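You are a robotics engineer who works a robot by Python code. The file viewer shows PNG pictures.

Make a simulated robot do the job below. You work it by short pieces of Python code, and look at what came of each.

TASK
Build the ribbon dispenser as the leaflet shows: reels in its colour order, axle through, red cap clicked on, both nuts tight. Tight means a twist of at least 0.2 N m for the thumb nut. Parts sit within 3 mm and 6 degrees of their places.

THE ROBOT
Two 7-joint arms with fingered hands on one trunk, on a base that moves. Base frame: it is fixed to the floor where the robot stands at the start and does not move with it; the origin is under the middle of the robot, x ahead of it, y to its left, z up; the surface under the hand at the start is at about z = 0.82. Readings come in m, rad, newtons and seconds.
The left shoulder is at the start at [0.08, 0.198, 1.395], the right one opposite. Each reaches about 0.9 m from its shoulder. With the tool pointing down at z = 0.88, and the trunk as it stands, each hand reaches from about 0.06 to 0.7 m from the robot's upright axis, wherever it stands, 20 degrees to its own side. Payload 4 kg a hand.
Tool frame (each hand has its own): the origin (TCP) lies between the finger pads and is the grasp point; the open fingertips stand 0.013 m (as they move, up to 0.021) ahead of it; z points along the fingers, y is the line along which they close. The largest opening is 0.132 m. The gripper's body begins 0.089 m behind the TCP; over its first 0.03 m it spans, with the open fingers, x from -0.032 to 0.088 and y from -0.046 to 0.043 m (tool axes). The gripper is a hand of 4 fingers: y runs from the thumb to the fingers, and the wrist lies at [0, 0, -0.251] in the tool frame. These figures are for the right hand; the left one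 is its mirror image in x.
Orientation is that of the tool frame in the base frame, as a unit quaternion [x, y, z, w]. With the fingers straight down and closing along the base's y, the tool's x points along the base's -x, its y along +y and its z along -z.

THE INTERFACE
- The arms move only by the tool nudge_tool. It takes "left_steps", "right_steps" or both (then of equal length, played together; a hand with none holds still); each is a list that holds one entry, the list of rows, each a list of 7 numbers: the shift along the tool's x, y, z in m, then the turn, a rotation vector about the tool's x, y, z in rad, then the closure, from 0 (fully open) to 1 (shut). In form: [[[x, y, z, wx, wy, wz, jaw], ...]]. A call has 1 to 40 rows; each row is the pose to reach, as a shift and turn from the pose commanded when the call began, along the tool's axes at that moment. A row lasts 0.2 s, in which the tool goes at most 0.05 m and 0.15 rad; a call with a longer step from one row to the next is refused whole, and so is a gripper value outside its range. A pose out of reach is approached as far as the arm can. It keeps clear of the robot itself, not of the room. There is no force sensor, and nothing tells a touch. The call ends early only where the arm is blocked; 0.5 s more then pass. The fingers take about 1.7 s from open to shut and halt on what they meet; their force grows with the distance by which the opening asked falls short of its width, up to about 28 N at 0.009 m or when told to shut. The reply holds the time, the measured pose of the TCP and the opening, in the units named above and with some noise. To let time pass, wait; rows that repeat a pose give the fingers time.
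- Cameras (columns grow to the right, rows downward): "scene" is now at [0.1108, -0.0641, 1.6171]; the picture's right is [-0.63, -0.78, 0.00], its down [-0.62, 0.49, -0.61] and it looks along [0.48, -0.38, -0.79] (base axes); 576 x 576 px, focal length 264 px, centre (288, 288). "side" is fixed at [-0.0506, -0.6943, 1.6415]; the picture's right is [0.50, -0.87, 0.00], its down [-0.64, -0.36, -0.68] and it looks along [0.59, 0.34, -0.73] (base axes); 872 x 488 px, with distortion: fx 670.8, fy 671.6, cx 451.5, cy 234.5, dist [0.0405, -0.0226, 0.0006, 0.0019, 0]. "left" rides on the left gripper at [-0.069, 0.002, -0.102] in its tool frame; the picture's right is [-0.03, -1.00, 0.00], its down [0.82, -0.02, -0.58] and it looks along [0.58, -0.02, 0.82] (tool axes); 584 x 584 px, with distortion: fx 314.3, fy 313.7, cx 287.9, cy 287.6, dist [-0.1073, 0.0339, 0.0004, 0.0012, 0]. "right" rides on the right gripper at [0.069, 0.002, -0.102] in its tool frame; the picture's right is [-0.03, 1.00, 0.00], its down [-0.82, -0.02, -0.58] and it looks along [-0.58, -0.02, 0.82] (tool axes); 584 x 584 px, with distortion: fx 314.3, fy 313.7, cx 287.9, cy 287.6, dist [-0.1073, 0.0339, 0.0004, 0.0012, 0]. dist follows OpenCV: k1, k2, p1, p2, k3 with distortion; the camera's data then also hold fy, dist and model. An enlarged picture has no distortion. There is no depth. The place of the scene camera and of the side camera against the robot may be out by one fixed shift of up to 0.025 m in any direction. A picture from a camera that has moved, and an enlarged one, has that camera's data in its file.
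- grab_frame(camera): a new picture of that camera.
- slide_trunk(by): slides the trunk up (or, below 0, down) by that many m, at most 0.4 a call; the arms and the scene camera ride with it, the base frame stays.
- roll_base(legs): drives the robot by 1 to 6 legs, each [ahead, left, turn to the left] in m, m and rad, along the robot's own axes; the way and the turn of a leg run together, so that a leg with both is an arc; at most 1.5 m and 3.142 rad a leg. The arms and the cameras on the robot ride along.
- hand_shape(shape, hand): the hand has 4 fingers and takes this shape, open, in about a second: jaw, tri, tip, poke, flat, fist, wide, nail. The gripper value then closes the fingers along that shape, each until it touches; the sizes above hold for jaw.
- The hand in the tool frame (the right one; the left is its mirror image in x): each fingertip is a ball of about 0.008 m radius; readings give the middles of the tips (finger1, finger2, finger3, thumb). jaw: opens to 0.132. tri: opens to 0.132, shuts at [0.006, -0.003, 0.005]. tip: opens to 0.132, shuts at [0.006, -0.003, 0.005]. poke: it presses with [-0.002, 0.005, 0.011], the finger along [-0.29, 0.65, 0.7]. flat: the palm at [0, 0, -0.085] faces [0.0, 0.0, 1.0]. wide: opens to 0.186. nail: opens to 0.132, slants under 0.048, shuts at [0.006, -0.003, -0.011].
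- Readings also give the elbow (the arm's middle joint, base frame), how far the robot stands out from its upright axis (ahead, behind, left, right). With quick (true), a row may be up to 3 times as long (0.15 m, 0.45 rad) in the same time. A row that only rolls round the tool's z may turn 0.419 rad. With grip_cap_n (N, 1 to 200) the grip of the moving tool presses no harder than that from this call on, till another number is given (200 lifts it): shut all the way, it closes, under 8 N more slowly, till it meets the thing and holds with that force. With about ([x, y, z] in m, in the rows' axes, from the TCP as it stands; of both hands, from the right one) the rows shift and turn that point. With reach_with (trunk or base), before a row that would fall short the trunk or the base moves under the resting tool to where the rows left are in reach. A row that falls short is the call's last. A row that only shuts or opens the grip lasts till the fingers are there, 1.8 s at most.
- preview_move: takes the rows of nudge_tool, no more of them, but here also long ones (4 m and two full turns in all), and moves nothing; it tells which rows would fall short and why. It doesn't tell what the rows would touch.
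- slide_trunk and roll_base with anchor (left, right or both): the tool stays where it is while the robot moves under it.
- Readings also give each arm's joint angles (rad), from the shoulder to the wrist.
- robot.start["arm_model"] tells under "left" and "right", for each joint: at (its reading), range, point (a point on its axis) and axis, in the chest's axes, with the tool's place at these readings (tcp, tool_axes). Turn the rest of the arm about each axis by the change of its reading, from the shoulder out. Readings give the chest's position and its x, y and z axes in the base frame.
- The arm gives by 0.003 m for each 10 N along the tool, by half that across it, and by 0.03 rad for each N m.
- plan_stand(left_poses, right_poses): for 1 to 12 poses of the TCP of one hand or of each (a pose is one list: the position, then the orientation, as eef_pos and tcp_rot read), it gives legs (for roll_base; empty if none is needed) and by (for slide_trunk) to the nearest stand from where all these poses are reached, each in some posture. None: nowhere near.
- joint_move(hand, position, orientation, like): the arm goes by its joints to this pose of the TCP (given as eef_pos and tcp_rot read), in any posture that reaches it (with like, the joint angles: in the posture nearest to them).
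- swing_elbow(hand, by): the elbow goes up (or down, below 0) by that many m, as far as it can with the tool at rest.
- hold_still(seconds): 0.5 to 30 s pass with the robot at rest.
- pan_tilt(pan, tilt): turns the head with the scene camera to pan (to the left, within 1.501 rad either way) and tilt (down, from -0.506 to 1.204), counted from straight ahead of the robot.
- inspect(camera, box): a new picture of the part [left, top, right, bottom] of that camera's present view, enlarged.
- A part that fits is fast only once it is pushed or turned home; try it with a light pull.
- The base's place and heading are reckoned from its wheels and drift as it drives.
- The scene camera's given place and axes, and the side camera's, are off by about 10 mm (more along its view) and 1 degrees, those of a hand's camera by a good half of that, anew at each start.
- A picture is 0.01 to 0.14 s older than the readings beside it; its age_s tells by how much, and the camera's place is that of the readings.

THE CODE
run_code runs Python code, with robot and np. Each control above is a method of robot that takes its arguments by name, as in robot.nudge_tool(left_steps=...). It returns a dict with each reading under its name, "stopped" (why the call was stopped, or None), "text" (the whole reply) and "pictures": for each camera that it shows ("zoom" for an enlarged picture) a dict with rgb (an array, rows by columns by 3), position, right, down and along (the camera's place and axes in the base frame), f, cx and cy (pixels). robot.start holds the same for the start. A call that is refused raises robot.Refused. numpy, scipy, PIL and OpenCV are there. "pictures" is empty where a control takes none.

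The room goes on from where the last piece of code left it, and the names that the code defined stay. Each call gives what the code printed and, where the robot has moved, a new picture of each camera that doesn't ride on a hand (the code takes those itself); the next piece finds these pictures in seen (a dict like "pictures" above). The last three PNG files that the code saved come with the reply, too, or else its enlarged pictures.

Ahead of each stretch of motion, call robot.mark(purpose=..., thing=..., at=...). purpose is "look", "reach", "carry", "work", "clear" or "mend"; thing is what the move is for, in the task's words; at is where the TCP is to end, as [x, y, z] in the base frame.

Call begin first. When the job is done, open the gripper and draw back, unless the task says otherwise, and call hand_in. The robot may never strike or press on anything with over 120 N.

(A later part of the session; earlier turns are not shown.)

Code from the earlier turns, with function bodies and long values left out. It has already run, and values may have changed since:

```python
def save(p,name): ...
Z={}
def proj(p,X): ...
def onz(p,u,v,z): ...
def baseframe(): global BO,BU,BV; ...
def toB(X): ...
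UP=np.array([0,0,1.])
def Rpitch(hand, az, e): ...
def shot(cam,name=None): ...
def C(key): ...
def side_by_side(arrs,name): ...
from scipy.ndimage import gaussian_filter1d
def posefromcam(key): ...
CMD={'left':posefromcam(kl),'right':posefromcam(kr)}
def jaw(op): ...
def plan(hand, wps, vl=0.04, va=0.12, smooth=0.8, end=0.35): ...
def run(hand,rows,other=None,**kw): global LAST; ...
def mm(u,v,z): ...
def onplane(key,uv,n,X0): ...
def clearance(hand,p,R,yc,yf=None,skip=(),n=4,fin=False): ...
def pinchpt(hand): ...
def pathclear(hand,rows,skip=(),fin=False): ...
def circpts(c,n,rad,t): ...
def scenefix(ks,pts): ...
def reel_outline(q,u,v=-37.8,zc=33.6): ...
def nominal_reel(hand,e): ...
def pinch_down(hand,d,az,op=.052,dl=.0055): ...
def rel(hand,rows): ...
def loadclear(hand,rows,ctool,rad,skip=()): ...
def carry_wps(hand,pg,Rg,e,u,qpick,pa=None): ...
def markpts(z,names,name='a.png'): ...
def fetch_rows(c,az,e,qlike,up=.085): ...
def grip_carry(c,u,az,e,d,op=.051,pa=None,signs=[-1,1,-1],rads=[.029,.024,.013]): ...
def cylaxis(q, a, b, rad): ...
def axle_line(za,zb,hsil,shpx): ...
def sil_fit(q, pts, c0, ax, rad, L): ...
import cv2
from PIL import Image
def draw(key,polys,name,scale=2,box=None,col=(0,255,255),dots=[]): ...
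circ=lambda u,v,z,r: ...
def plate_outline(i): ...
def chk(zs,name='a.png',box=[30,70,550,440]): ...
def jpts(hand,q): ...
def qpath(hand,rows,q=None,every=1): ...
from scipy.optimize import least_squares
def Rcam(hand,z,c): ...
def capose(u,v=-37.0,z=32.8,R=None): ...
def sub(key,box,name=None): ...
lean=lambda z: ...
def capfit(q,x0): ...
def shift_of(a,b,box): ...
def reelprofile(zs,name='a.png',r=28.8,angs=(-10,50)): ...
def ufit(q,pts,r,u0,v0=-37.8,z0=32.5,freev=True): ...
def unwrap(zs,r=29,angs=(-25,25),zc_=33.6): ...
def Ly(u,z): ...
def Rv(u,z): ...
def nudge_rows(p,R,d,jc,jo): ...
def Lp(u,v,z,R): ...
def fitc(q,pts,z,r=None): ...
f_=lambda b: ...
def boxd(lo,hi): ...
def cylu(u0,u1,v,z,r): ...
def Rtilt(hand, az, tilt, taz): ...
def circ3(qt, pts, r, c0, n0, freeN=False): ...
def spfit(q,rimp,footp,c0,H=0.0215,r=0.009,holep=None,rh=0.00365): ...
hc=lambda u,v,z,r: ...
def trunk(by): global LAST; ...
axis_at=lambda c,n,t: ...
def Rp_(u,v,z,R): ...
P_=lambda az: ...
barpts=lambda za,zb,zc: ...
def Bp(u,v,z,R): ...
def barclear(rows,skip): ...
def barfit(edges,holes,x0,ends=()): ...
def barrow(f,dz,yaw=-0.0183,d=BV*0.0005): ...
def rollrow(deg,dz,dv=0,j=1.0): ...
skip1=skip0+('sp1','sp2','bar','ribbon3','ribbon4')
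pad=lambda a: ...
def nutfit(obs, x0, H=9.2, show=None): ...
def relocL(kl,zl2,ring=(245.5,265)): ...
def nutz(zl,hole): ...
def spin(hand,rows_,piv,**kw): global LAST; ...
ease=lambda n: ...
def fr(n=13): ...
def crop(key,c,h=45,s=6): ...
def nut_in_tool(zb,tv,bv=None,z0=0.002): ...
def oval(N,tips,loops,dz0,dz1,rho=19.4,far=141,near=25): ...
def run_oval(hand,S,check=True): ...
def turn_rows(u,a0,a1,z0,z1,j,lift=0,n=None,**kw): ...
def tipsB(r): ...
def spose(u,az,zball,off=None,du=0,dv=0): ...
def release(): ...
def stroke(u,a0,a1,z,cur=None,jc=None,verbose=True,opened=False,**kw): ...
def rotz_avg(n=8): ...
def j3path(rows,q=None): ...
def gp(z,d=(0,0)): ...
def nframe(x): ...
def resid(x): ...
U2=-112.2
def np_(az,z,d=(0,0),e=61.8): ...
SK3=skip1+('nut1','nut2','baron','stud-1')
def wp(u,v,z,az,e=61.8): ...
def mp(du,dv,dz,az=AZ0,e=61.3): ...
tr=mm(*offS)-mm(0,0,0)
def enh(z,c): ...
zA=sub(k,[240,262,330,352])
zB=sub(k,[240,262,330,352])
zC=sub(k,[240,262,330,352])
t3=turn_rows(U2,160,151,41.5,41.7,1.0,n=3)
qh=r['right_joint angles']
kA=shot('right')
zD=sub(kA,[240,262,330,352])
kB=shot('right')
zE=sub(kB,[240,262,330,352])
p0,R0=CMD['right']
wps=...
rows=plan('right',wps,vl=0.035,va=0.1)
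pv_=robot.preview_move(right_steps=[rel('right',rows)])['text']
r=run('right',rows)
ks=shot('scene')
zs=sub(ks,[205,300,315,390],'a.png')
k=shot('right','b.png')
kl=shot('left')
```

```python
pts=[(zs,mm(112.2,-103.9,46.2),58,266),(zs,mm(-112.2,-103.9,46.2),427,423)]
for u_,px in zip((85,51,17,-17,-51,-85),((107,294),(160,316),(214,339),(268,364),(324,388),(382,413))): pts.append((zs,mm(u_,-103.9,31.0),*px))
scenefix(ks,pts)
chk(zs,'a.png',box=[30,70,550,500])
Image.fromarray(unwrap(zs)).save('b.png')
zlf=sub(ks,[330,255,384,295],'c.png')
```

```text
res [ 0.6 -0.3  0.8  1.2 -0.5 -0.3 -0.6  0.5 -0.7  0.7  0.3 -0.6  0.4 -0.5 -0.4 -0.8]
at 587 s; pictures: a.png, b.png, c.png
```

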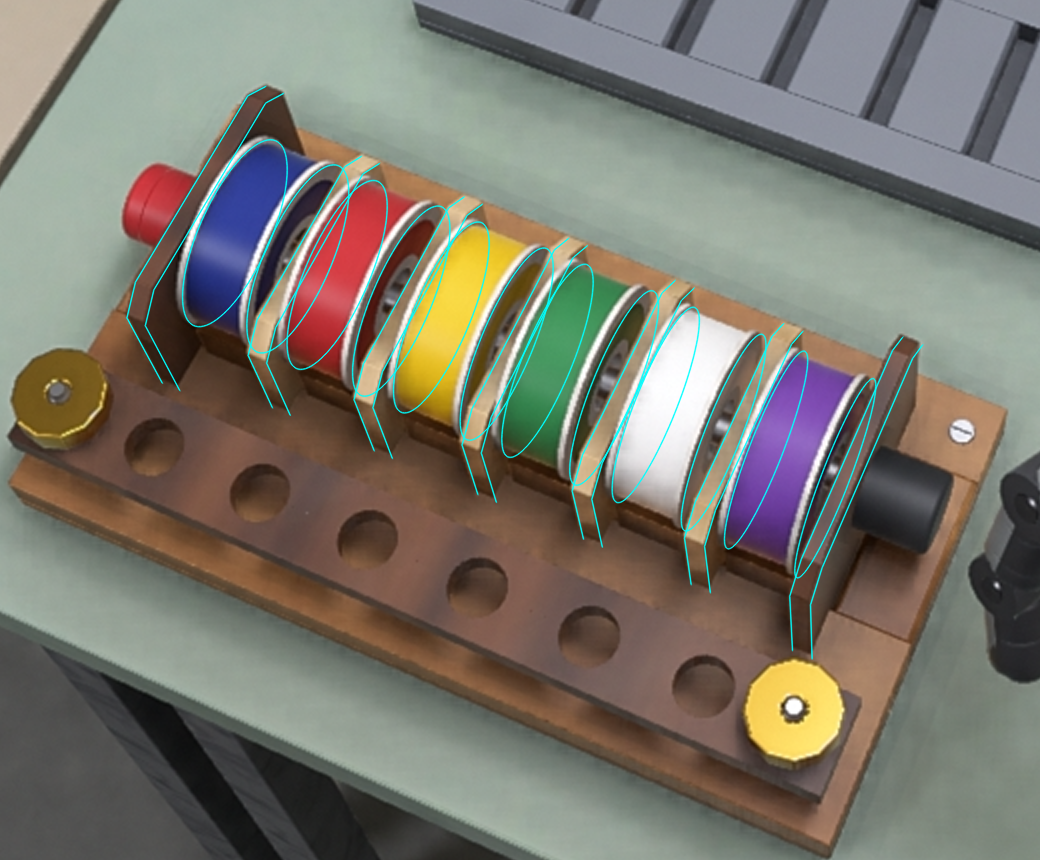

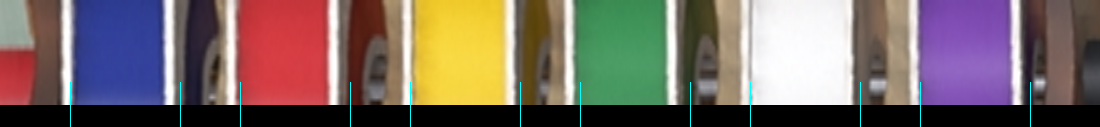

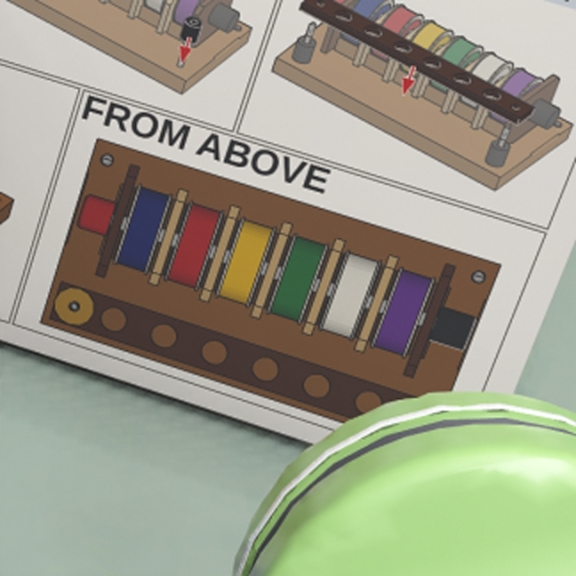

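```python
z6=sub(ks,[240,322,284,366])
polys=[]
for u in [51,17,-17,-51]: polys+=reel_outline(C(z6),u)
for i in range(2,7): polys+=plate_outline(i)
draw(z6,polys,'a.png',scale=2)
save(Z[z6],'b.png')
print(toB(C(z6)['position'])*1000)
```

```text
[-201.5697 -286.2811  775.6916]
at 587 s; pictures: a.png, b.png
```

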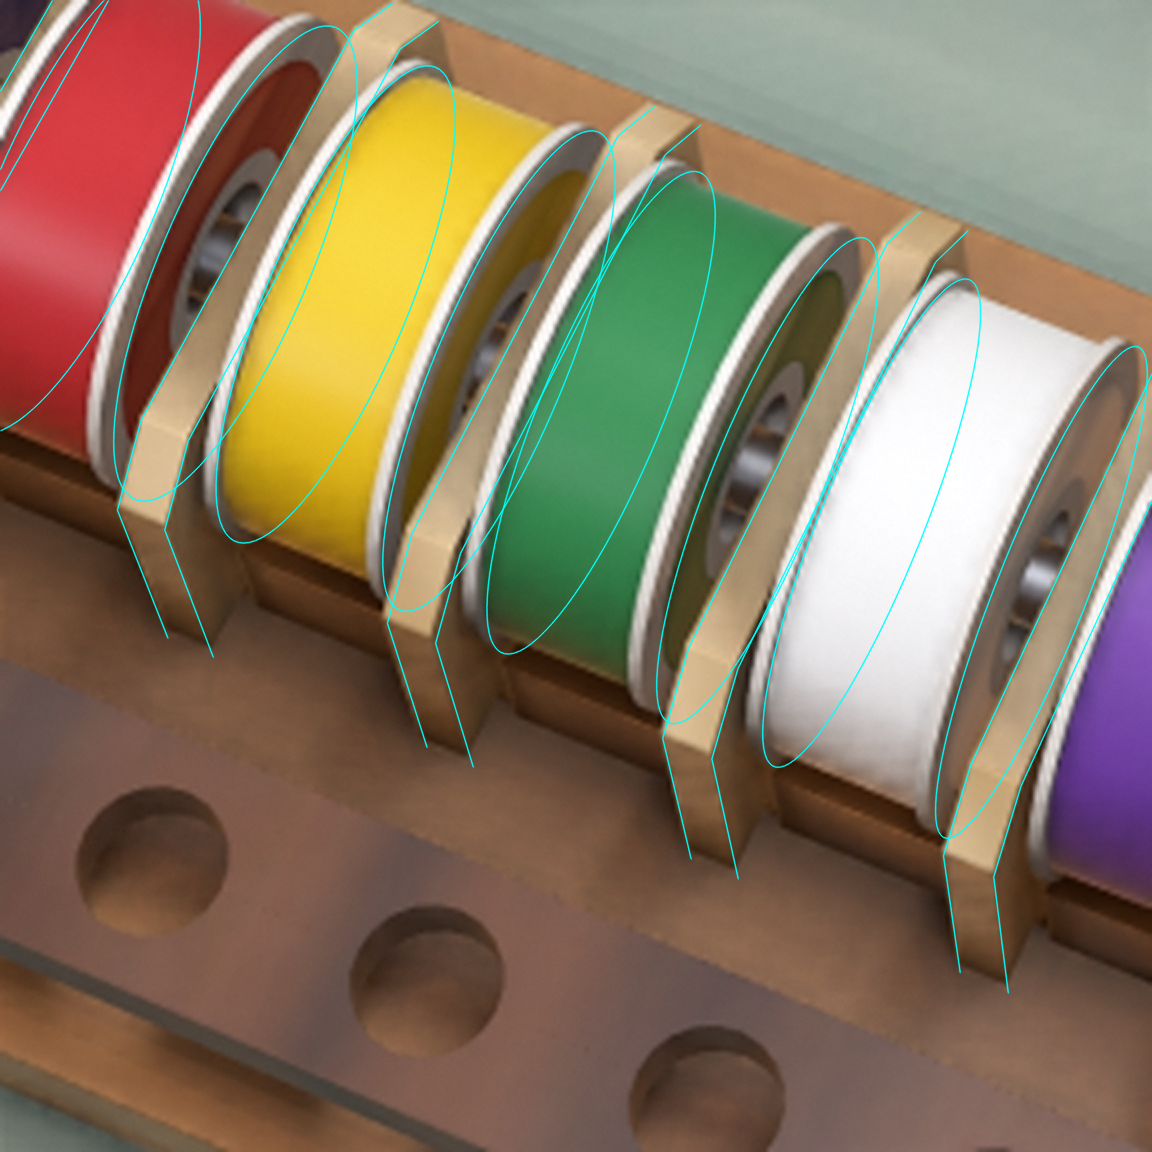

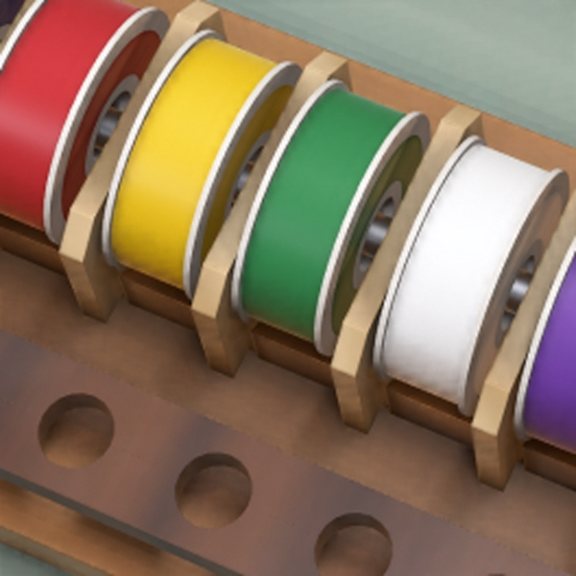

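```python
def prof(zk,pts):
    q=C(zk); P=np.array([proj(q,X) for X in pts],np.float32)
    return cv2.remap(q['rgb'].astype(np.float32),P[None,:,0],P[None,:,1],cv2.INTER_CUBIC)[0]
import matplotlib; matplotlib.use('Agg')
```

```text
Traceback (most recent call last):
  File "code330", line 5, in <module>
    import matplotlib; matplotlib.use('Agg')
    ^^^^^^^^^^^^^^^^^
ModuleNotFoundError: No module named 'matplotlib'
at 587 s; pictures: none, as the robot has not moved
```

```python
S=unwrap(z6); S=S[:,200:900]; Image.fromarray(cv2.resize(S,None,fx=2,fy=2,interpolation=cv2.INTER_CUBIC)).save('a.png')
zL=sub(ks,[210,312,254,356]); zR=sub(ks,[272,338,316,382])
def ends(zk,name):
    q=C(zk); polys=[]
    for u in [85,51,-51,-85]: polys+=reel_outline(q,u)
    for i in (1,2,6,7): polys+=plate_outline(i)
    draw(zk,polys,name,scale=2)
ends(zL,'b.png'); ends(zR,'c.png')
```

```text
at 587 s; pictures: a.png, b.png, c.png
```

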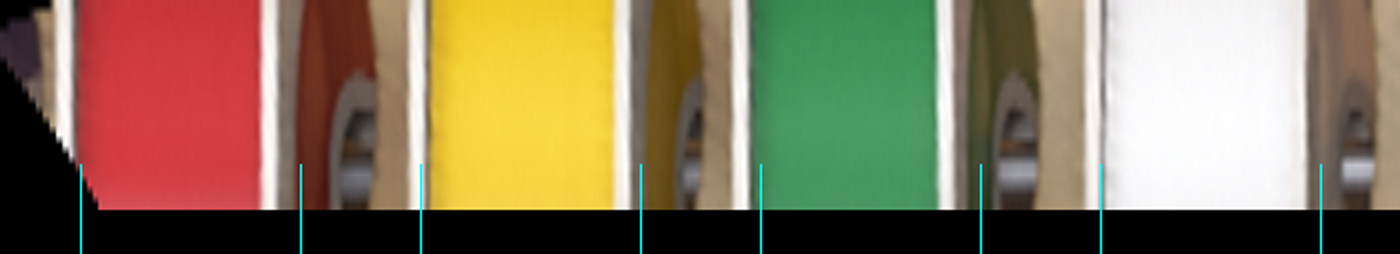

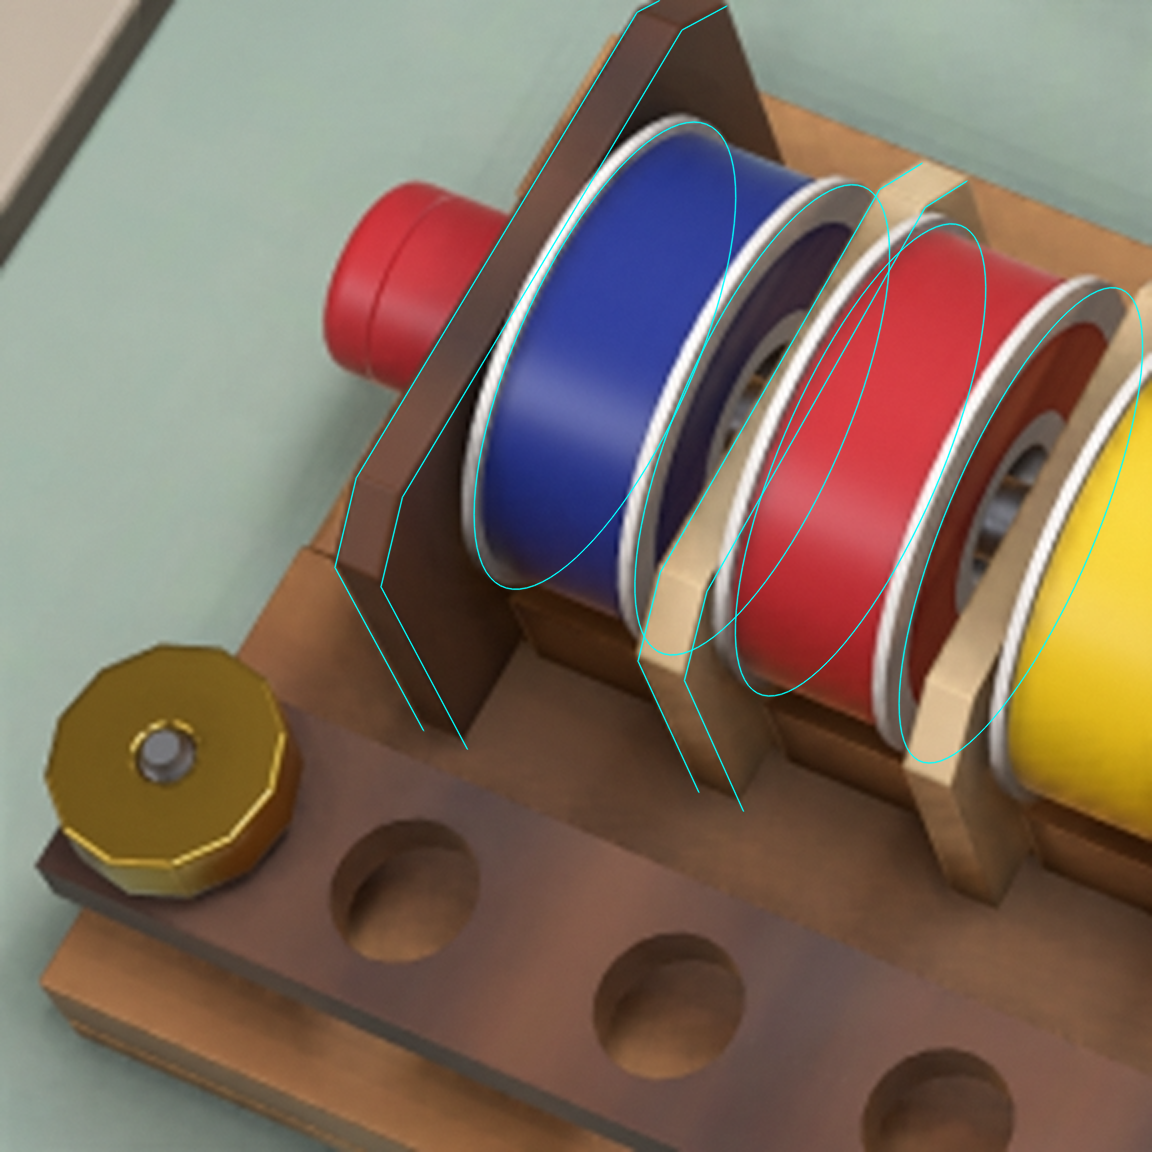

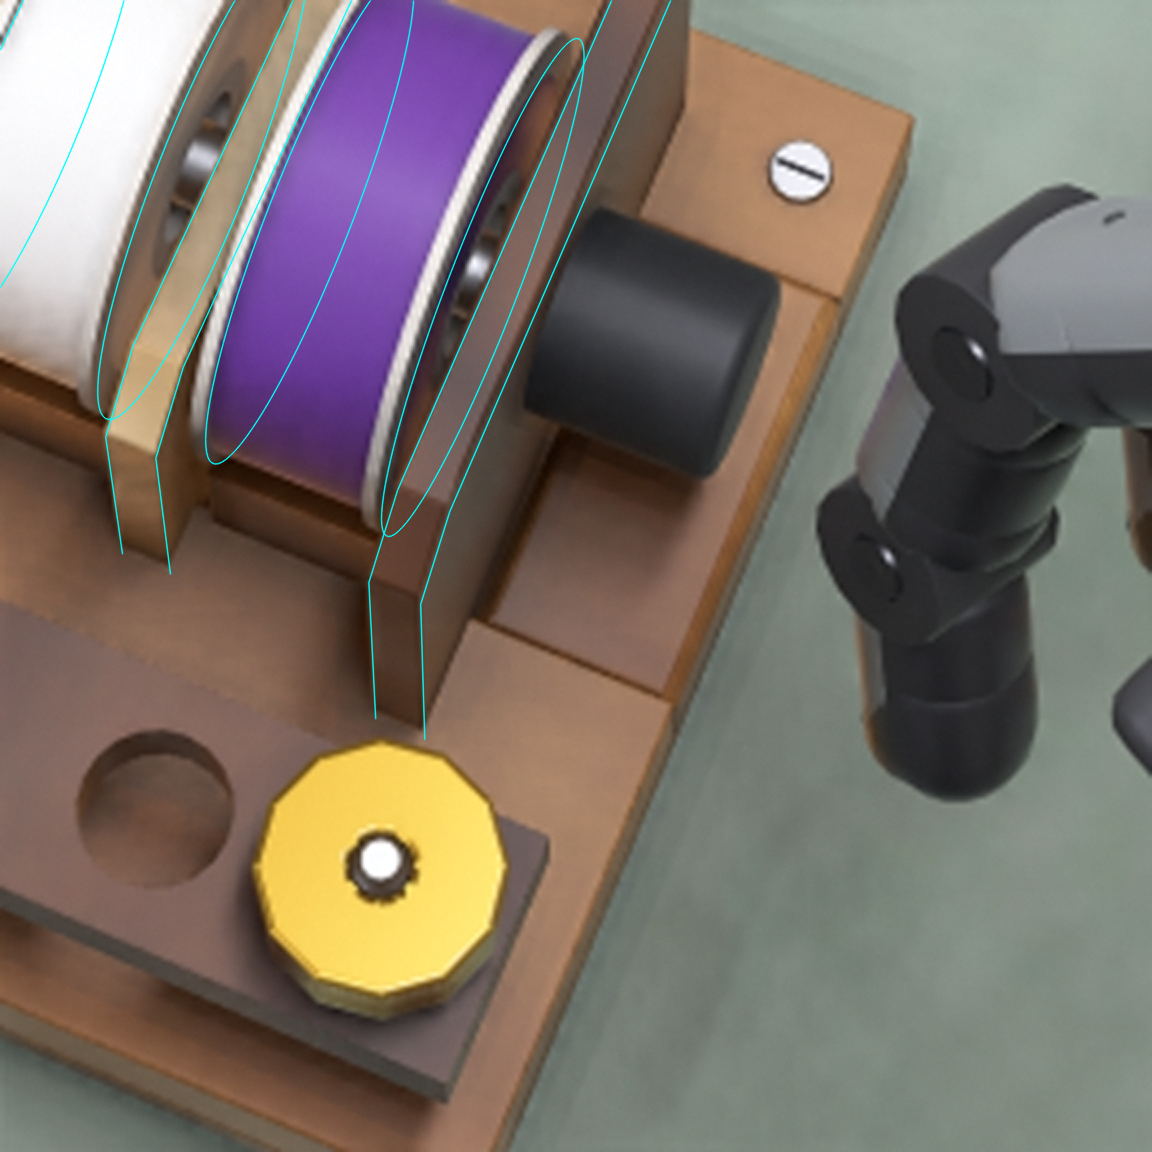

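```python
from scipy.ndimage import map_coordinates
def rimfit(zk,uc,off0):
    q=C(zk); g=q['rgb'].astype(float).mean(2); g=gaussian_filter1d(gaussian_filter1d(g,0.8,0),0.8,1)
    uf=uc-11+off0; pts=[]
    for a in np.radians(np.arange(-62,100,4)):
        X=lambda u,a=a: mm(u,-37.8-29.2*np.sin(a),33.6+29.2*np.cos(a))
        p=np.array(proj(q,X(uf))); t=np.array(proj(q,X(uf,a+0.02)))-p; n=np.array([t[1],-t[0]]); n/=np.linalg.norm(n)
        c=np.array(proj(q,mm(uf,-37.8,33.6)))
        if n@(c-p)<0: n=-n
        s_=np.arange(-5,5.01,0.1); P=p+s_[:,None]*n
        if P.min()<3 or P.max()>572: continue
        v=map_coordinates(g,[P[:,1],P[:,0]],order=1); d=np.gradient(gaussian_filter1d(v,3)); i=d.argmin()
        if 3<i<len(s_)-4 and d[i]<-1.0: pts.append(P[i])
    def res(x):
        out=[]
        for u,v in pts:
            Y=toB(onplane(zk,(u,v),BU,mm(x[0],0,0)))*1000; out.append(np.hypot(Y[1]-x[1],Y[2]-33.6)-x[2])
        return np.r_[out,(x[1]+37.8)*0.3]
    s=least_squares(res,[uf,-37.8,29.2],loss='soft_l1',f_scale=0.3)
    return round(s.x[0]-(uc-11.1),2),np.round(s.x[1:],2),len(pts),round(float(np.std(s.fun)),2)
for nm,zk,uc,o_ in (('blue',zL,85,1),('red',zL,51,2),('yellow',z6,17,0.9),('green',z6,-17,2.3),('white',z6,-51,1.1),('purple',zR,-85,1.4)): print(nm,rimfit(zk,uc,o_))
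```

```text
blue (np.float64(1.3), array([-37.64,  28.92]), 37, 0.09)
red (np.float64(2.52), array([-37.69,  28.88]), 36, 0.11)
yellow (np.float64(1.25), array([-37.6 ,  28.83]), 38, 0.1)
green (np.float64(2.93), array([-37.15,  28.69]), 36, 0.12)
white (np.float64(1.61), array([-37.67,  28.91]), 36, 0.14)
purple (np.float64(2.04), array([-35.9 ,  28.43]), 37, 0.46)
at 587 s; pictures: none, as the robot has not moved
```

```python
zq=sub(kl,[245,425,345,525],'a.png')
zq2=sub(kl,[275,425,375,525],'b.png')
print(toB(C(zq)['position'])*1000)
```

```text
[ 383.7103 -140.9045  279.5325]
at 587 s; pictures: a.png, b.png
```

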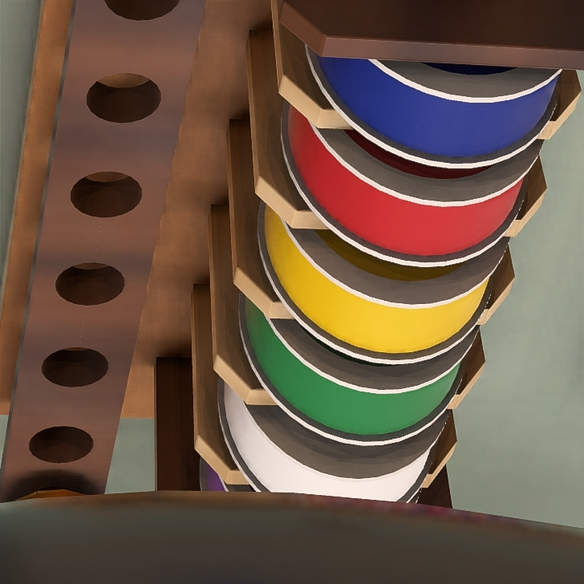

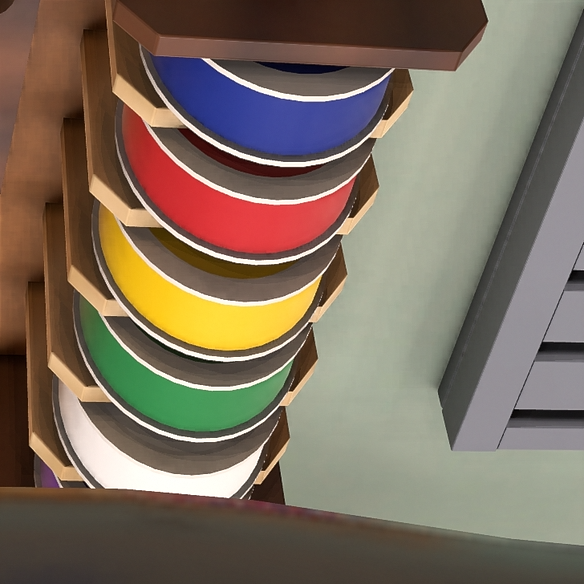

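```python
pts=[(zq,mm(u_,-103.9,31.0),*px) for u_,px in zip((51,17,-17,-51,-85),((123.5,98),(106,194),(90,285),(74.5,367),(61,444)))]
zq3=sub(kl,[245,365,345,465],'b.png')
scenefix(kl,pts)
polys=[]
for u in [85,51,17,-17,-51]: 
    polys+=[proj(C(zq),circpts(mm(u+s_*10.2,-37.7,33.6),BU,.0289,np.linspace(0,2*np.pi,120))) for s_ in (1,-1)]
for i in range(1,7): polys+=plate_outline(i)
draw(zq,polys,'a.png',scale=3,box=[200,20,584,500])
```

```text
res [-0.7 -0.1 -0.3  0.5 -0.1 -1.   0.7  0.1  0.5  0.5]
at 587 s; pictures: b.png, a.png
```

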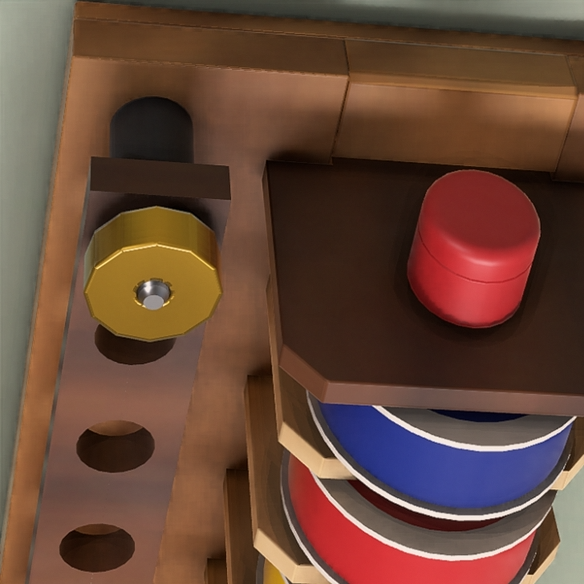

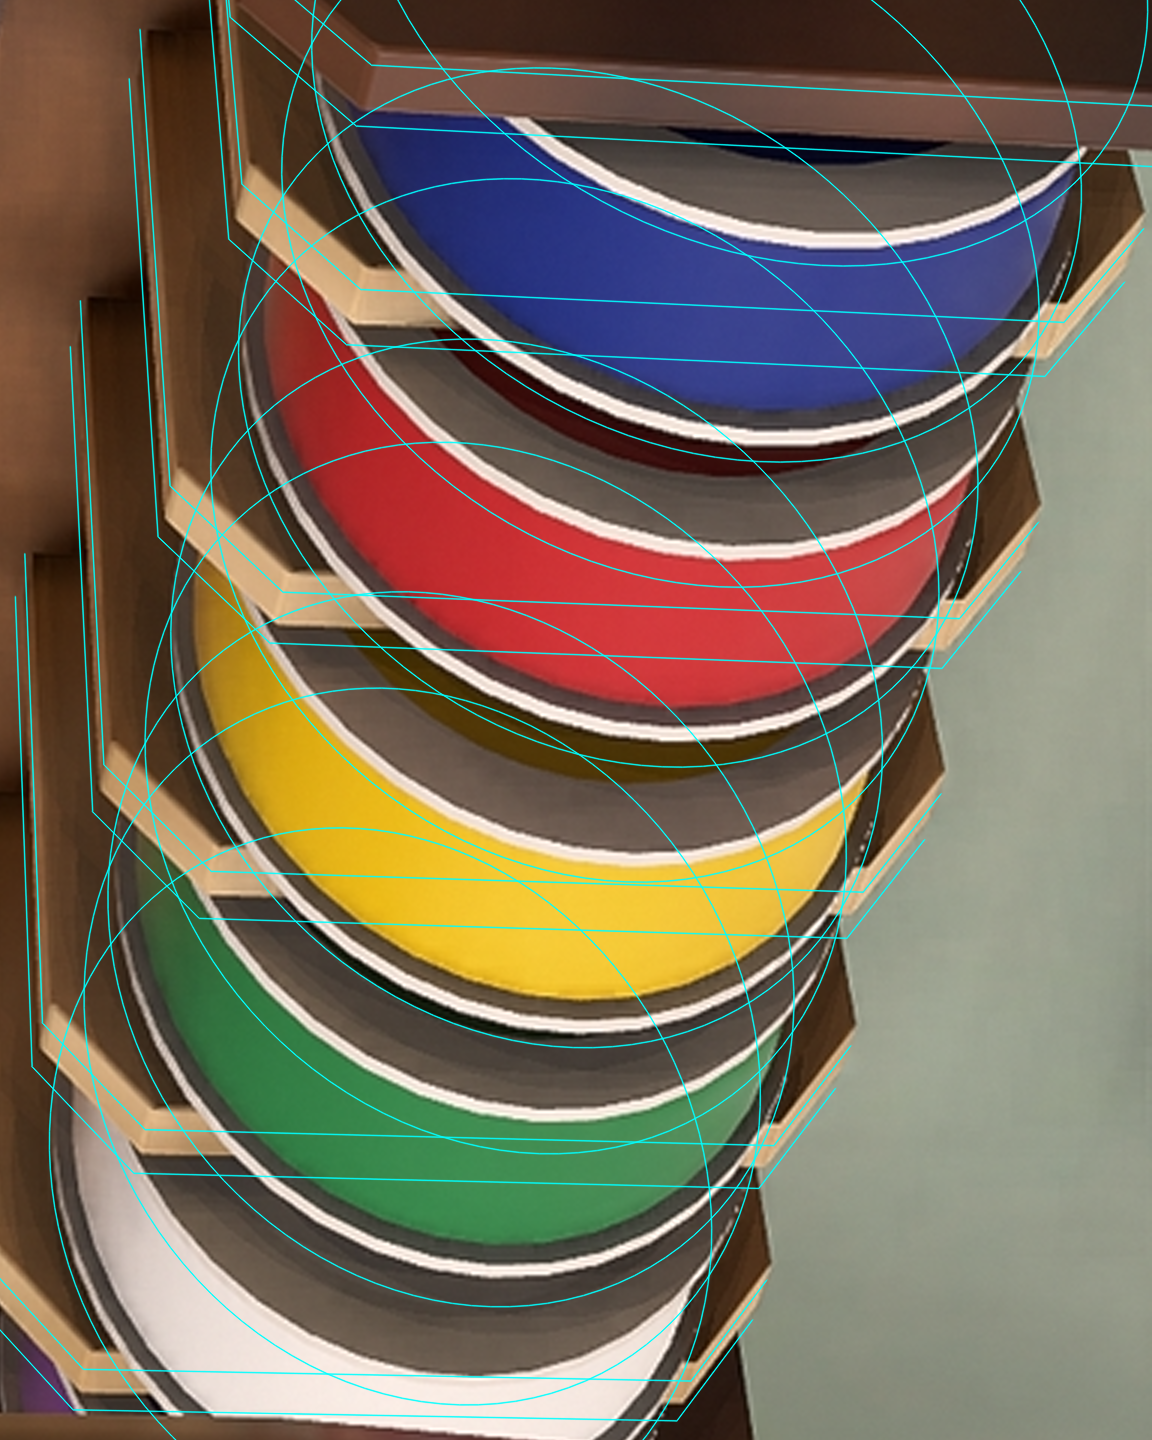

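```python
import linecache,re
keys=sorted([k_ for k_ in linecache.cache if re.match(r'code\d+$',k_)],key=lambda s:int(s[4:]))
print(len(keys),keys[:3],keys[-3:])
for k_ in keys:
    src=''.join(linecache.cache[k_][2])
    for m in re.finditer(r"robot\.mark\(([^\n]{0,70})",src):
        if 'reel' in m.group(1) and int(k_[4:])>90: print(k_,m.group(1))
```

```text
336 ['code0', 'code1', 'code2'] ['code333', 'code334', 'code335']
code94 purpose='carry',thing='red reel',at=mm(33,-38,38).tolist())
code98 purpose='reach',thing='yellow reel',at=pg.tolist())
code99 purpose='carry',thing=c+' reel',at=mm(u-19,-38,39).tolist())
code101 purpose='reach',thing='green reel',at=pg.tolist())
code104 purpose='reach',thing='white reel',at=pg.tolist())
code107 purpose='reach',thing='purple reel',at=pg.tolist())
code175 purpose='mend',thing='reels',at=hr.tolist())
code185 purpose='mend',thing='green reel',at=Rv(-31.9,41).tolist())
at 587 s; pictures: none, as the robot has not moved
```

```python
RV=Rpitch('right',90,90); print(np.round([[RV[:,i]@a for a in (BU,BV,UP)] for i in range(3)],2))
wps=[(mm(-150,-62,108),Rpitch('right',121,82),None),(mm(-82,-37.8,86),RV,jaw(0.066))]
rows=plan('right',wps,vl=0.035,va=0.125)
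SK4=skip1+('nut1','nut2')
print(pathclear('right',rows,skip=SK4,fin=True)); j3path(rows[::2])
pv_=robot.preview_move(right_steps=[rel('right',rows)])['text']; print(pv_)
assert 'every row' in pv_
robot.mark(purpose='reach',thing='green reel',at=[float(x) for x in mm(-32,-37.8,42)])
r=run('right',rows)
k=shot('right','a.png'); zt=sub(k,[190,0,390,200],'b.png')
```

```text
[[ 1.  0.  0.]
 [-0.  1.  0.]
 [ 0.  0. -1.]]
[(17.1, 10, 'plate7', 'fingerFar'), (18.2, 9, 'plate7', 'fingerFar')]
[-208.  -91.  123.] [-0.17 -1.15  1.59  1.31] [-0.074 -0.223 -0.068]
[-182.  -78.  116.] [-0.27 -1.09  1.56  1.29] [-0.066 -0.236 -0.078]
[-156.  -65.  110.] [-0.37 -1.01  1.55  1.22] [-0.055 -0.248 -0.089]
[-128.  -54.  101.] [-0.46 -0.89  1.56  1.08] [-0.039 -0.254 -0.105]
[-100.  -44.   92.] [-0.54 -0.73  1.55  0.9 ] [-0.019 -0.253 -0.125]
[-82. -38.  86.] [-0.57 -0.61  1.53  0.77] [-0.003 -0.248 -0.137]
every row is in reach
right fingertips at the last pose, as now bent (base frame): [[0.505, -0.293, 0.92], [0.491, -0.326, 0.92], [0.408, -0.291, 0.92], [0.422, -0.258, 0.92]]
t=589.8 right stop=None B=[-83.8 -37.8  86.9] err(uvz)=[-1.8 -0.   0.9] rot=[4. 1. 1.] gap=0.0661 q=[-0.581, -0.607, 1.518, 0.796, 0.726, -2.114, 1.702]
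at 590 s; pictures: scene, side, a.png, b.png
```

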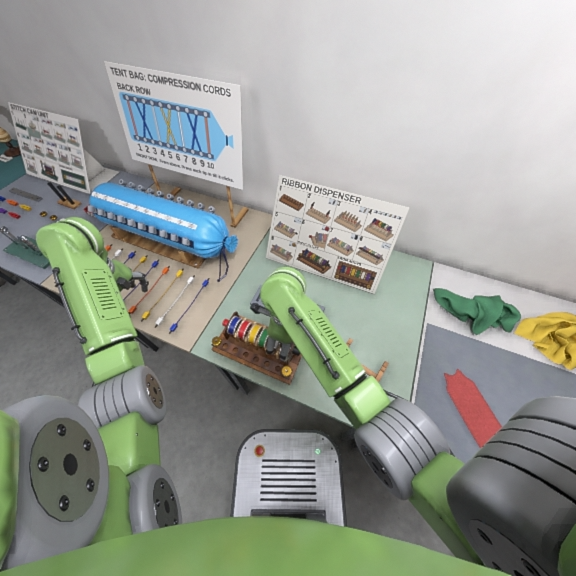

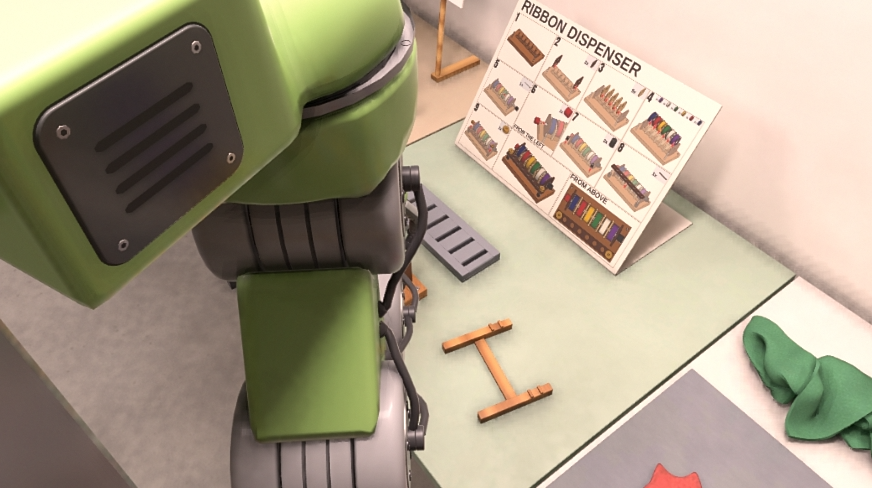

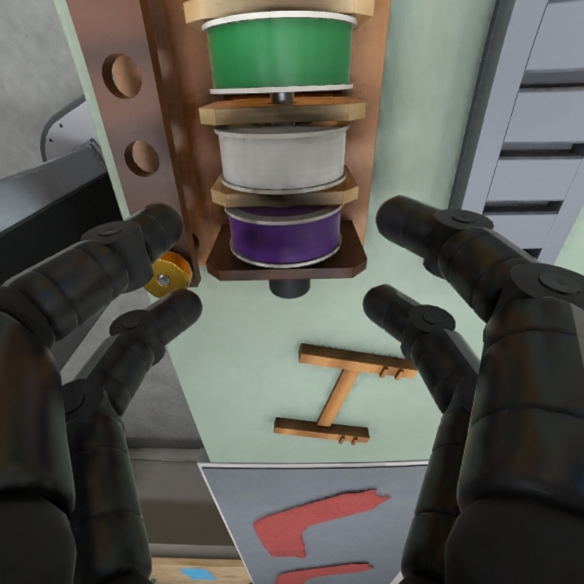

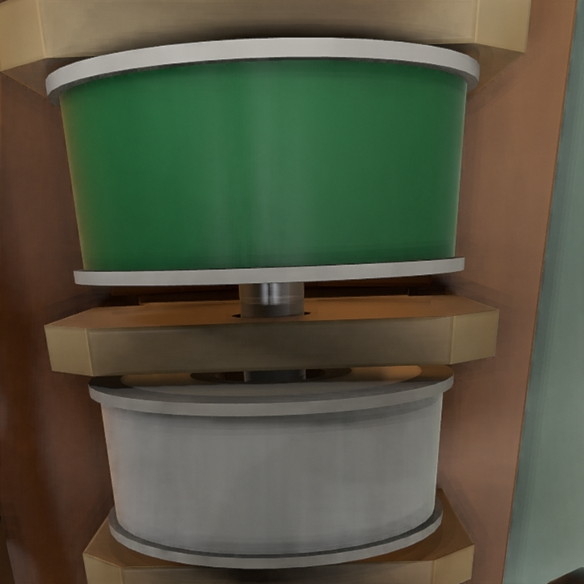

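```python
print('cam',toB(C(zt)['position'])*1000)
def uz(px,z): return np.round(toB(onz(C(zt),px[0],px[1],BO[2]+z/1000))*1000,1)[:2]
print('div4 right face',uz((47,59),48),uz((476,42),48))
print('green left outer',uz((262,38),62.5),'right outer',uz((270,282),62.5))
print('div5 left face',uz((87,329),48),uz((453,316),48),'right face',uz((91,376),48),uz((451,364),48))
print('white left outer',uz((270,401),62.5),'right outer',uz((280,568),62.5))
print('div6 left',uz((124,568),48),uz((434,558),48))
Image.fromarray(cv2.resize(unwrap(zt)[:,520:920],None,fx=2,fy=2)).save('a.png')
```

```text
cam [-20.6025 -34.2852 181.1584]
div4 right face [ -2.2 -63.9] [ -2.  -12.3]
green left outer [ -3.1 -37.5] right outer [-24.9 -37.5]
div5 left face [-30.3 -63.8] [-30.  -12.5] right face [-36.2 -64.2] [-35.9 -12.3]
white left outer [-38.  -37.9] right outer [-60.  -37.3]
div6 left [-64.3 -63.3] [-63.8 -12.5]
at 590 s; pictures: a.png
```

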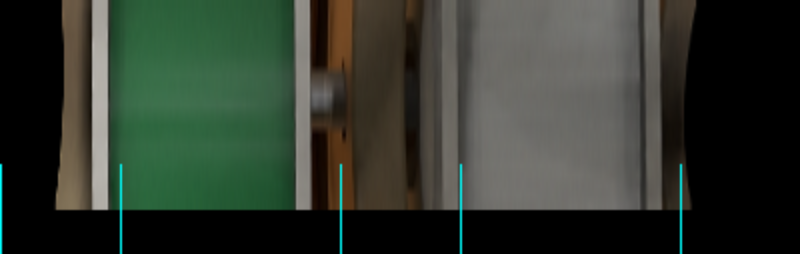

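```python
offV=np.array([-1.2,0.,1.0])
def Rv2(u,z): return mm(*(np.array([u,-37.8,z])-offV))
rows=plan('right',[(Rv2(-32,80),RV,jaw(0.068),0.9),(Rv2(-32,42),RV,jaw(0.068),0.45)],vl=0.025,smooth=0.5)
trv=mm(*offV)-mm(0,0,0)
print(pathclear('right',[(p+trv,R,j) for p,R,j in rows],SK4+('reel4','reel5')))
print(clearance('right',mm(-32,-37.8,42),RV,33,33,skip=SK4+('reel4','reel5')),clearance('right',mm(-34.5,-37.8,42),RV,42,42,skip=SK4+('reel4','reel5')))
robot.mark(purpose='reach',thing='green reel',at=[float(x) for x in rows[-1][0]])
r=run('right',rows)
k=shot('right','a.png'); zt=sub(k,[130,60,450,380],'b.png')
```

```text
[(3.5, 6, 'baron', 'fingerFar'), (5.3, 5, 'plate4', 'fingerCam')]
[(2.3, 'plate4', 'fingerCam'), (4.3, 'plate5', 'fingerFar'), (6.3, 'plate6', 'fingerFar'), (10.9, 'baron', 'fingerFar')] [(3.5, 'baron', 'fingerFar'), (6.3, 'plate6', 'fingerFar'), (7.2, 'plate4', 'fingerCam'), (8.1, 'plate5', 'fingerCam')]
t=591.6 right stop=None B=[-30.  -38.3  40.9] err(uvz)=[ 0.8 -0.5 -0.1] rot=[4. 1. 3.] gap=0.0676 q=[-0.649, -0.33, 1.302, 0.627, 0.639, -1.95, 1.681]
at 592 s; pictures: scene, side, a.png, b.png
```

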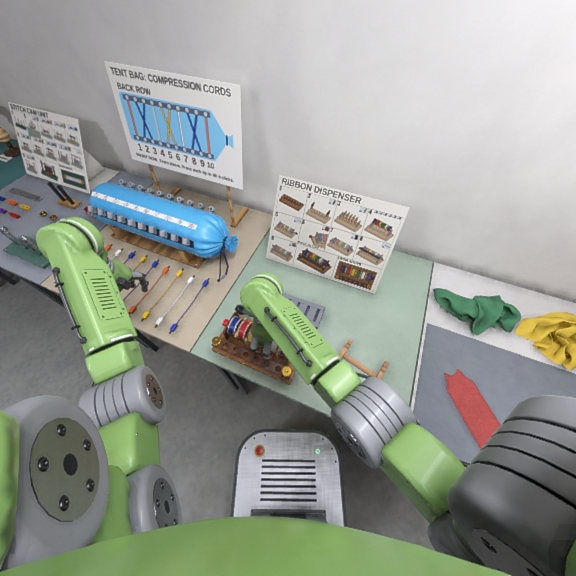

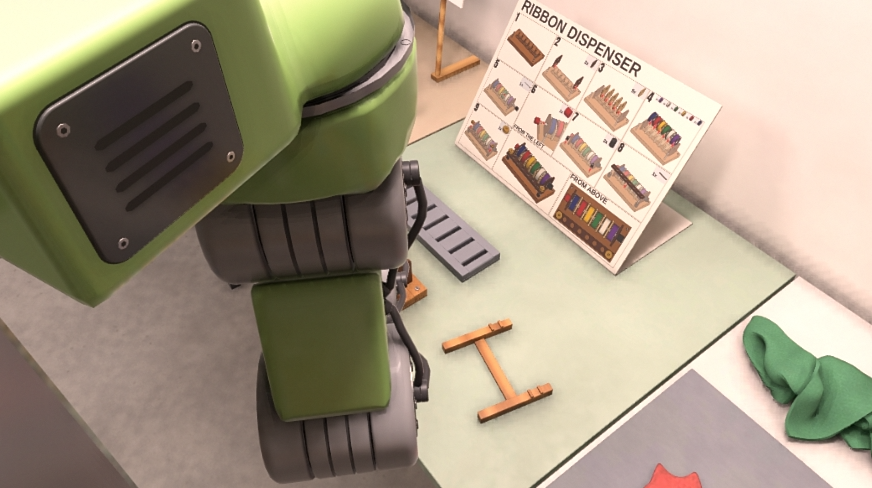

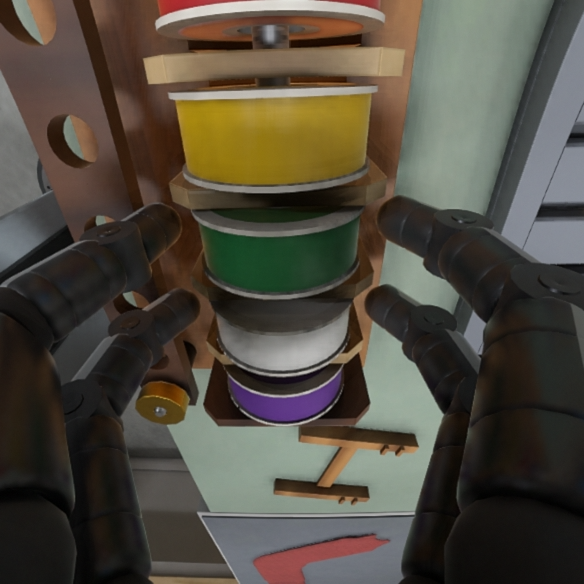

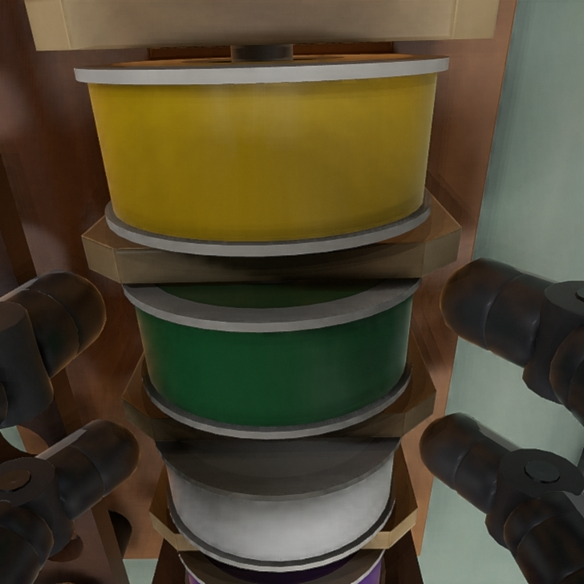

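```python
print('cam',toB(C(zt)['position'])*1000,'tcp',toB(posefromcam(zt)[0])*1000)
print('div4 left',uz((112,249),48),uz((426,240),48),'right',uz((117,282),48),uz((422,275),48))
print('yellow',uz((262,68),62.5),uz((268,256),62.5),'green',uz((272,323),62.5),uz((277,439),62.5))
zr_=sub(k,[170,0,370,120],'b.png')
```

```text
cam [ 31.3419 -34.7471 135.4769] tcp [-29.8836 -39.9619  40.8935]
div4 left [  4.2 -65.2] [  4.5 -13.8] right [ -1.4 -65.5] [ -1.3 -13.8]
yellow [ 28.9 -38.4] [  7.3 -38.8] green [ -2.8 -38.7] [-24.5 -38.7]
at 592 s; pictures: b.png
```

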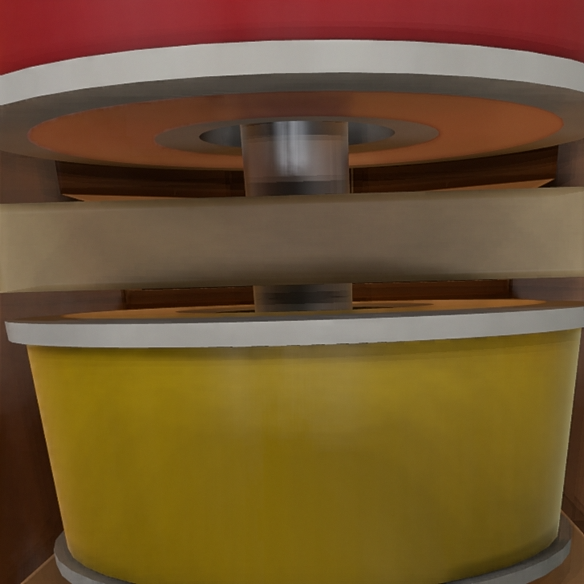

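```python
def uz2(zk,px,z): return round(float(toB(onz(C(zk),px[0],px[1],BO[2]+z/1000))[0]*1000),2)
d3l,d3r=uz2(zr_,(292,195),48),uz2(zr_,(292,284),48); rr_=uz2(zr_,(292,72),62.5); yl_=uz2(zr_,(292,321),62.5)
print('div3',d3l,d3r,'red right face',rr_,'gap',rr_-d3l,'yellow gap',d3r-yl_)
pr,Rr=CMD['right']; jc=jaw(0.0505)
pr2=pr-BU*0.0012
robot.mark(purpose='mend',thing='green reel',at=[float(x) for x in pr2-BU*0.0017])
r=run('right',[(pr2,Rr,jaw(0.063)),(pr2,Rr,jc)],grip_cap_n=14); print(r['right_fingertips'])
k=shot('right'); zt0=sub(k,[130,60,450,380],'a.png')
```

```text
div3 37.0 31.13 red right face 42.11 gap 5.109999999999999 yellow gap 2.1499999999999986
t=593.1 right stop=None B=[-30.7 -38.1  41.1] err(uvz)=[ 1.3 -0.3  0.1] rot=[4. 1. 3.] gap=0.0532 q=[-0.648, -0.335, 1.302, 0.63, 0.637, -1.948, 1.677]
[[0.0171, 0.0343, 0.005], [-0.0184, 0.0339, 0.0045], [-0.0183, -0.0337, 0.0043], [0.0181, -0.0342, 0.0052]]
at 593 s; pictures: scene, side, a.png
```

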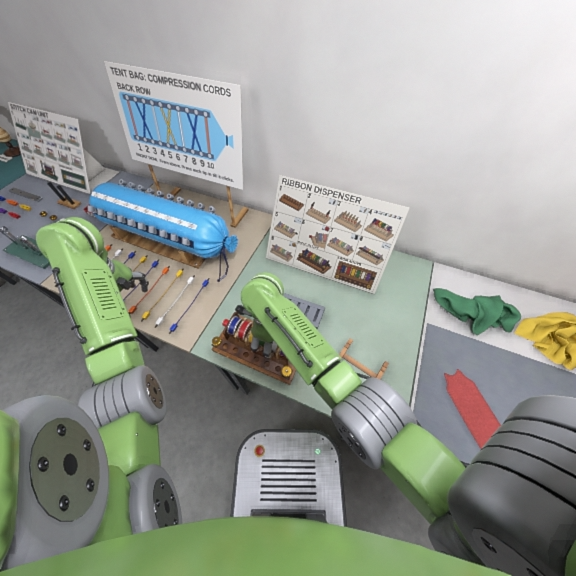

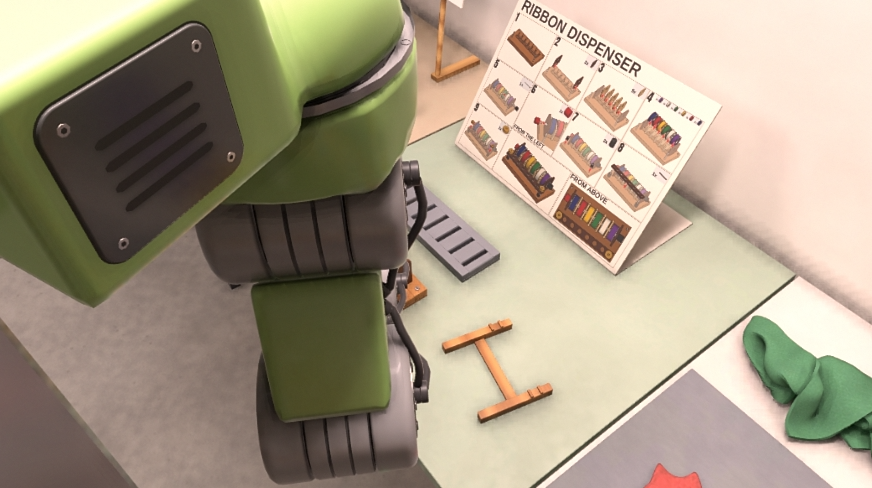

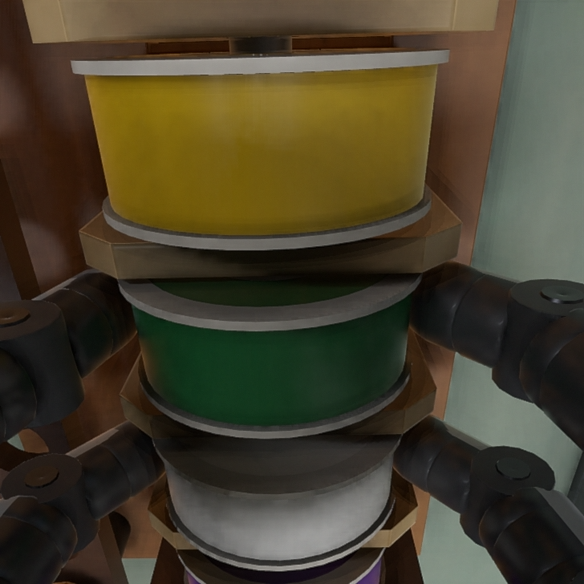

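```python
r=run('right',[(pr2-BU*0.0009,Rr,jc),(pr2-BU*0.0016,Rr,jc)])
k=shot('right'); zt1=sub(k,[130,60,450,380])
print('yellow',shift_of(zt0,zt1,(150,45,380,90)),'div4',shift_of(zt0,zt1,(75,215,135,280)),'green',shift_of(zt0,zt1,(190,305,350,345)),'white',shift_of(zt0,zt1,(200,535,360,562)))
save(Z[zt1],'a.png')
```

```text
t=594.0 right stop=None B=[-32.3 -37.5  40.8] err(uvz)=[ 1.3  0.3 -0.2] rot=[4. 1. 3.] gap=0.0527 q=[-0.646, -0.344, 1.307, 0.635, 0.639, -1.95, 1.676]
yellow (np.float32(12.8), np.float32(-17.0), 0.94) div4 (np.float32(-1.4), np.float32(-9.9), 0.89) green (np.float32(-1.1), np.float32(-2.4), 0.98) white (np.float32(-0.4), np.float32(-1.4), 0.98)
at 594 s; pictures: scene, side, a.png
```

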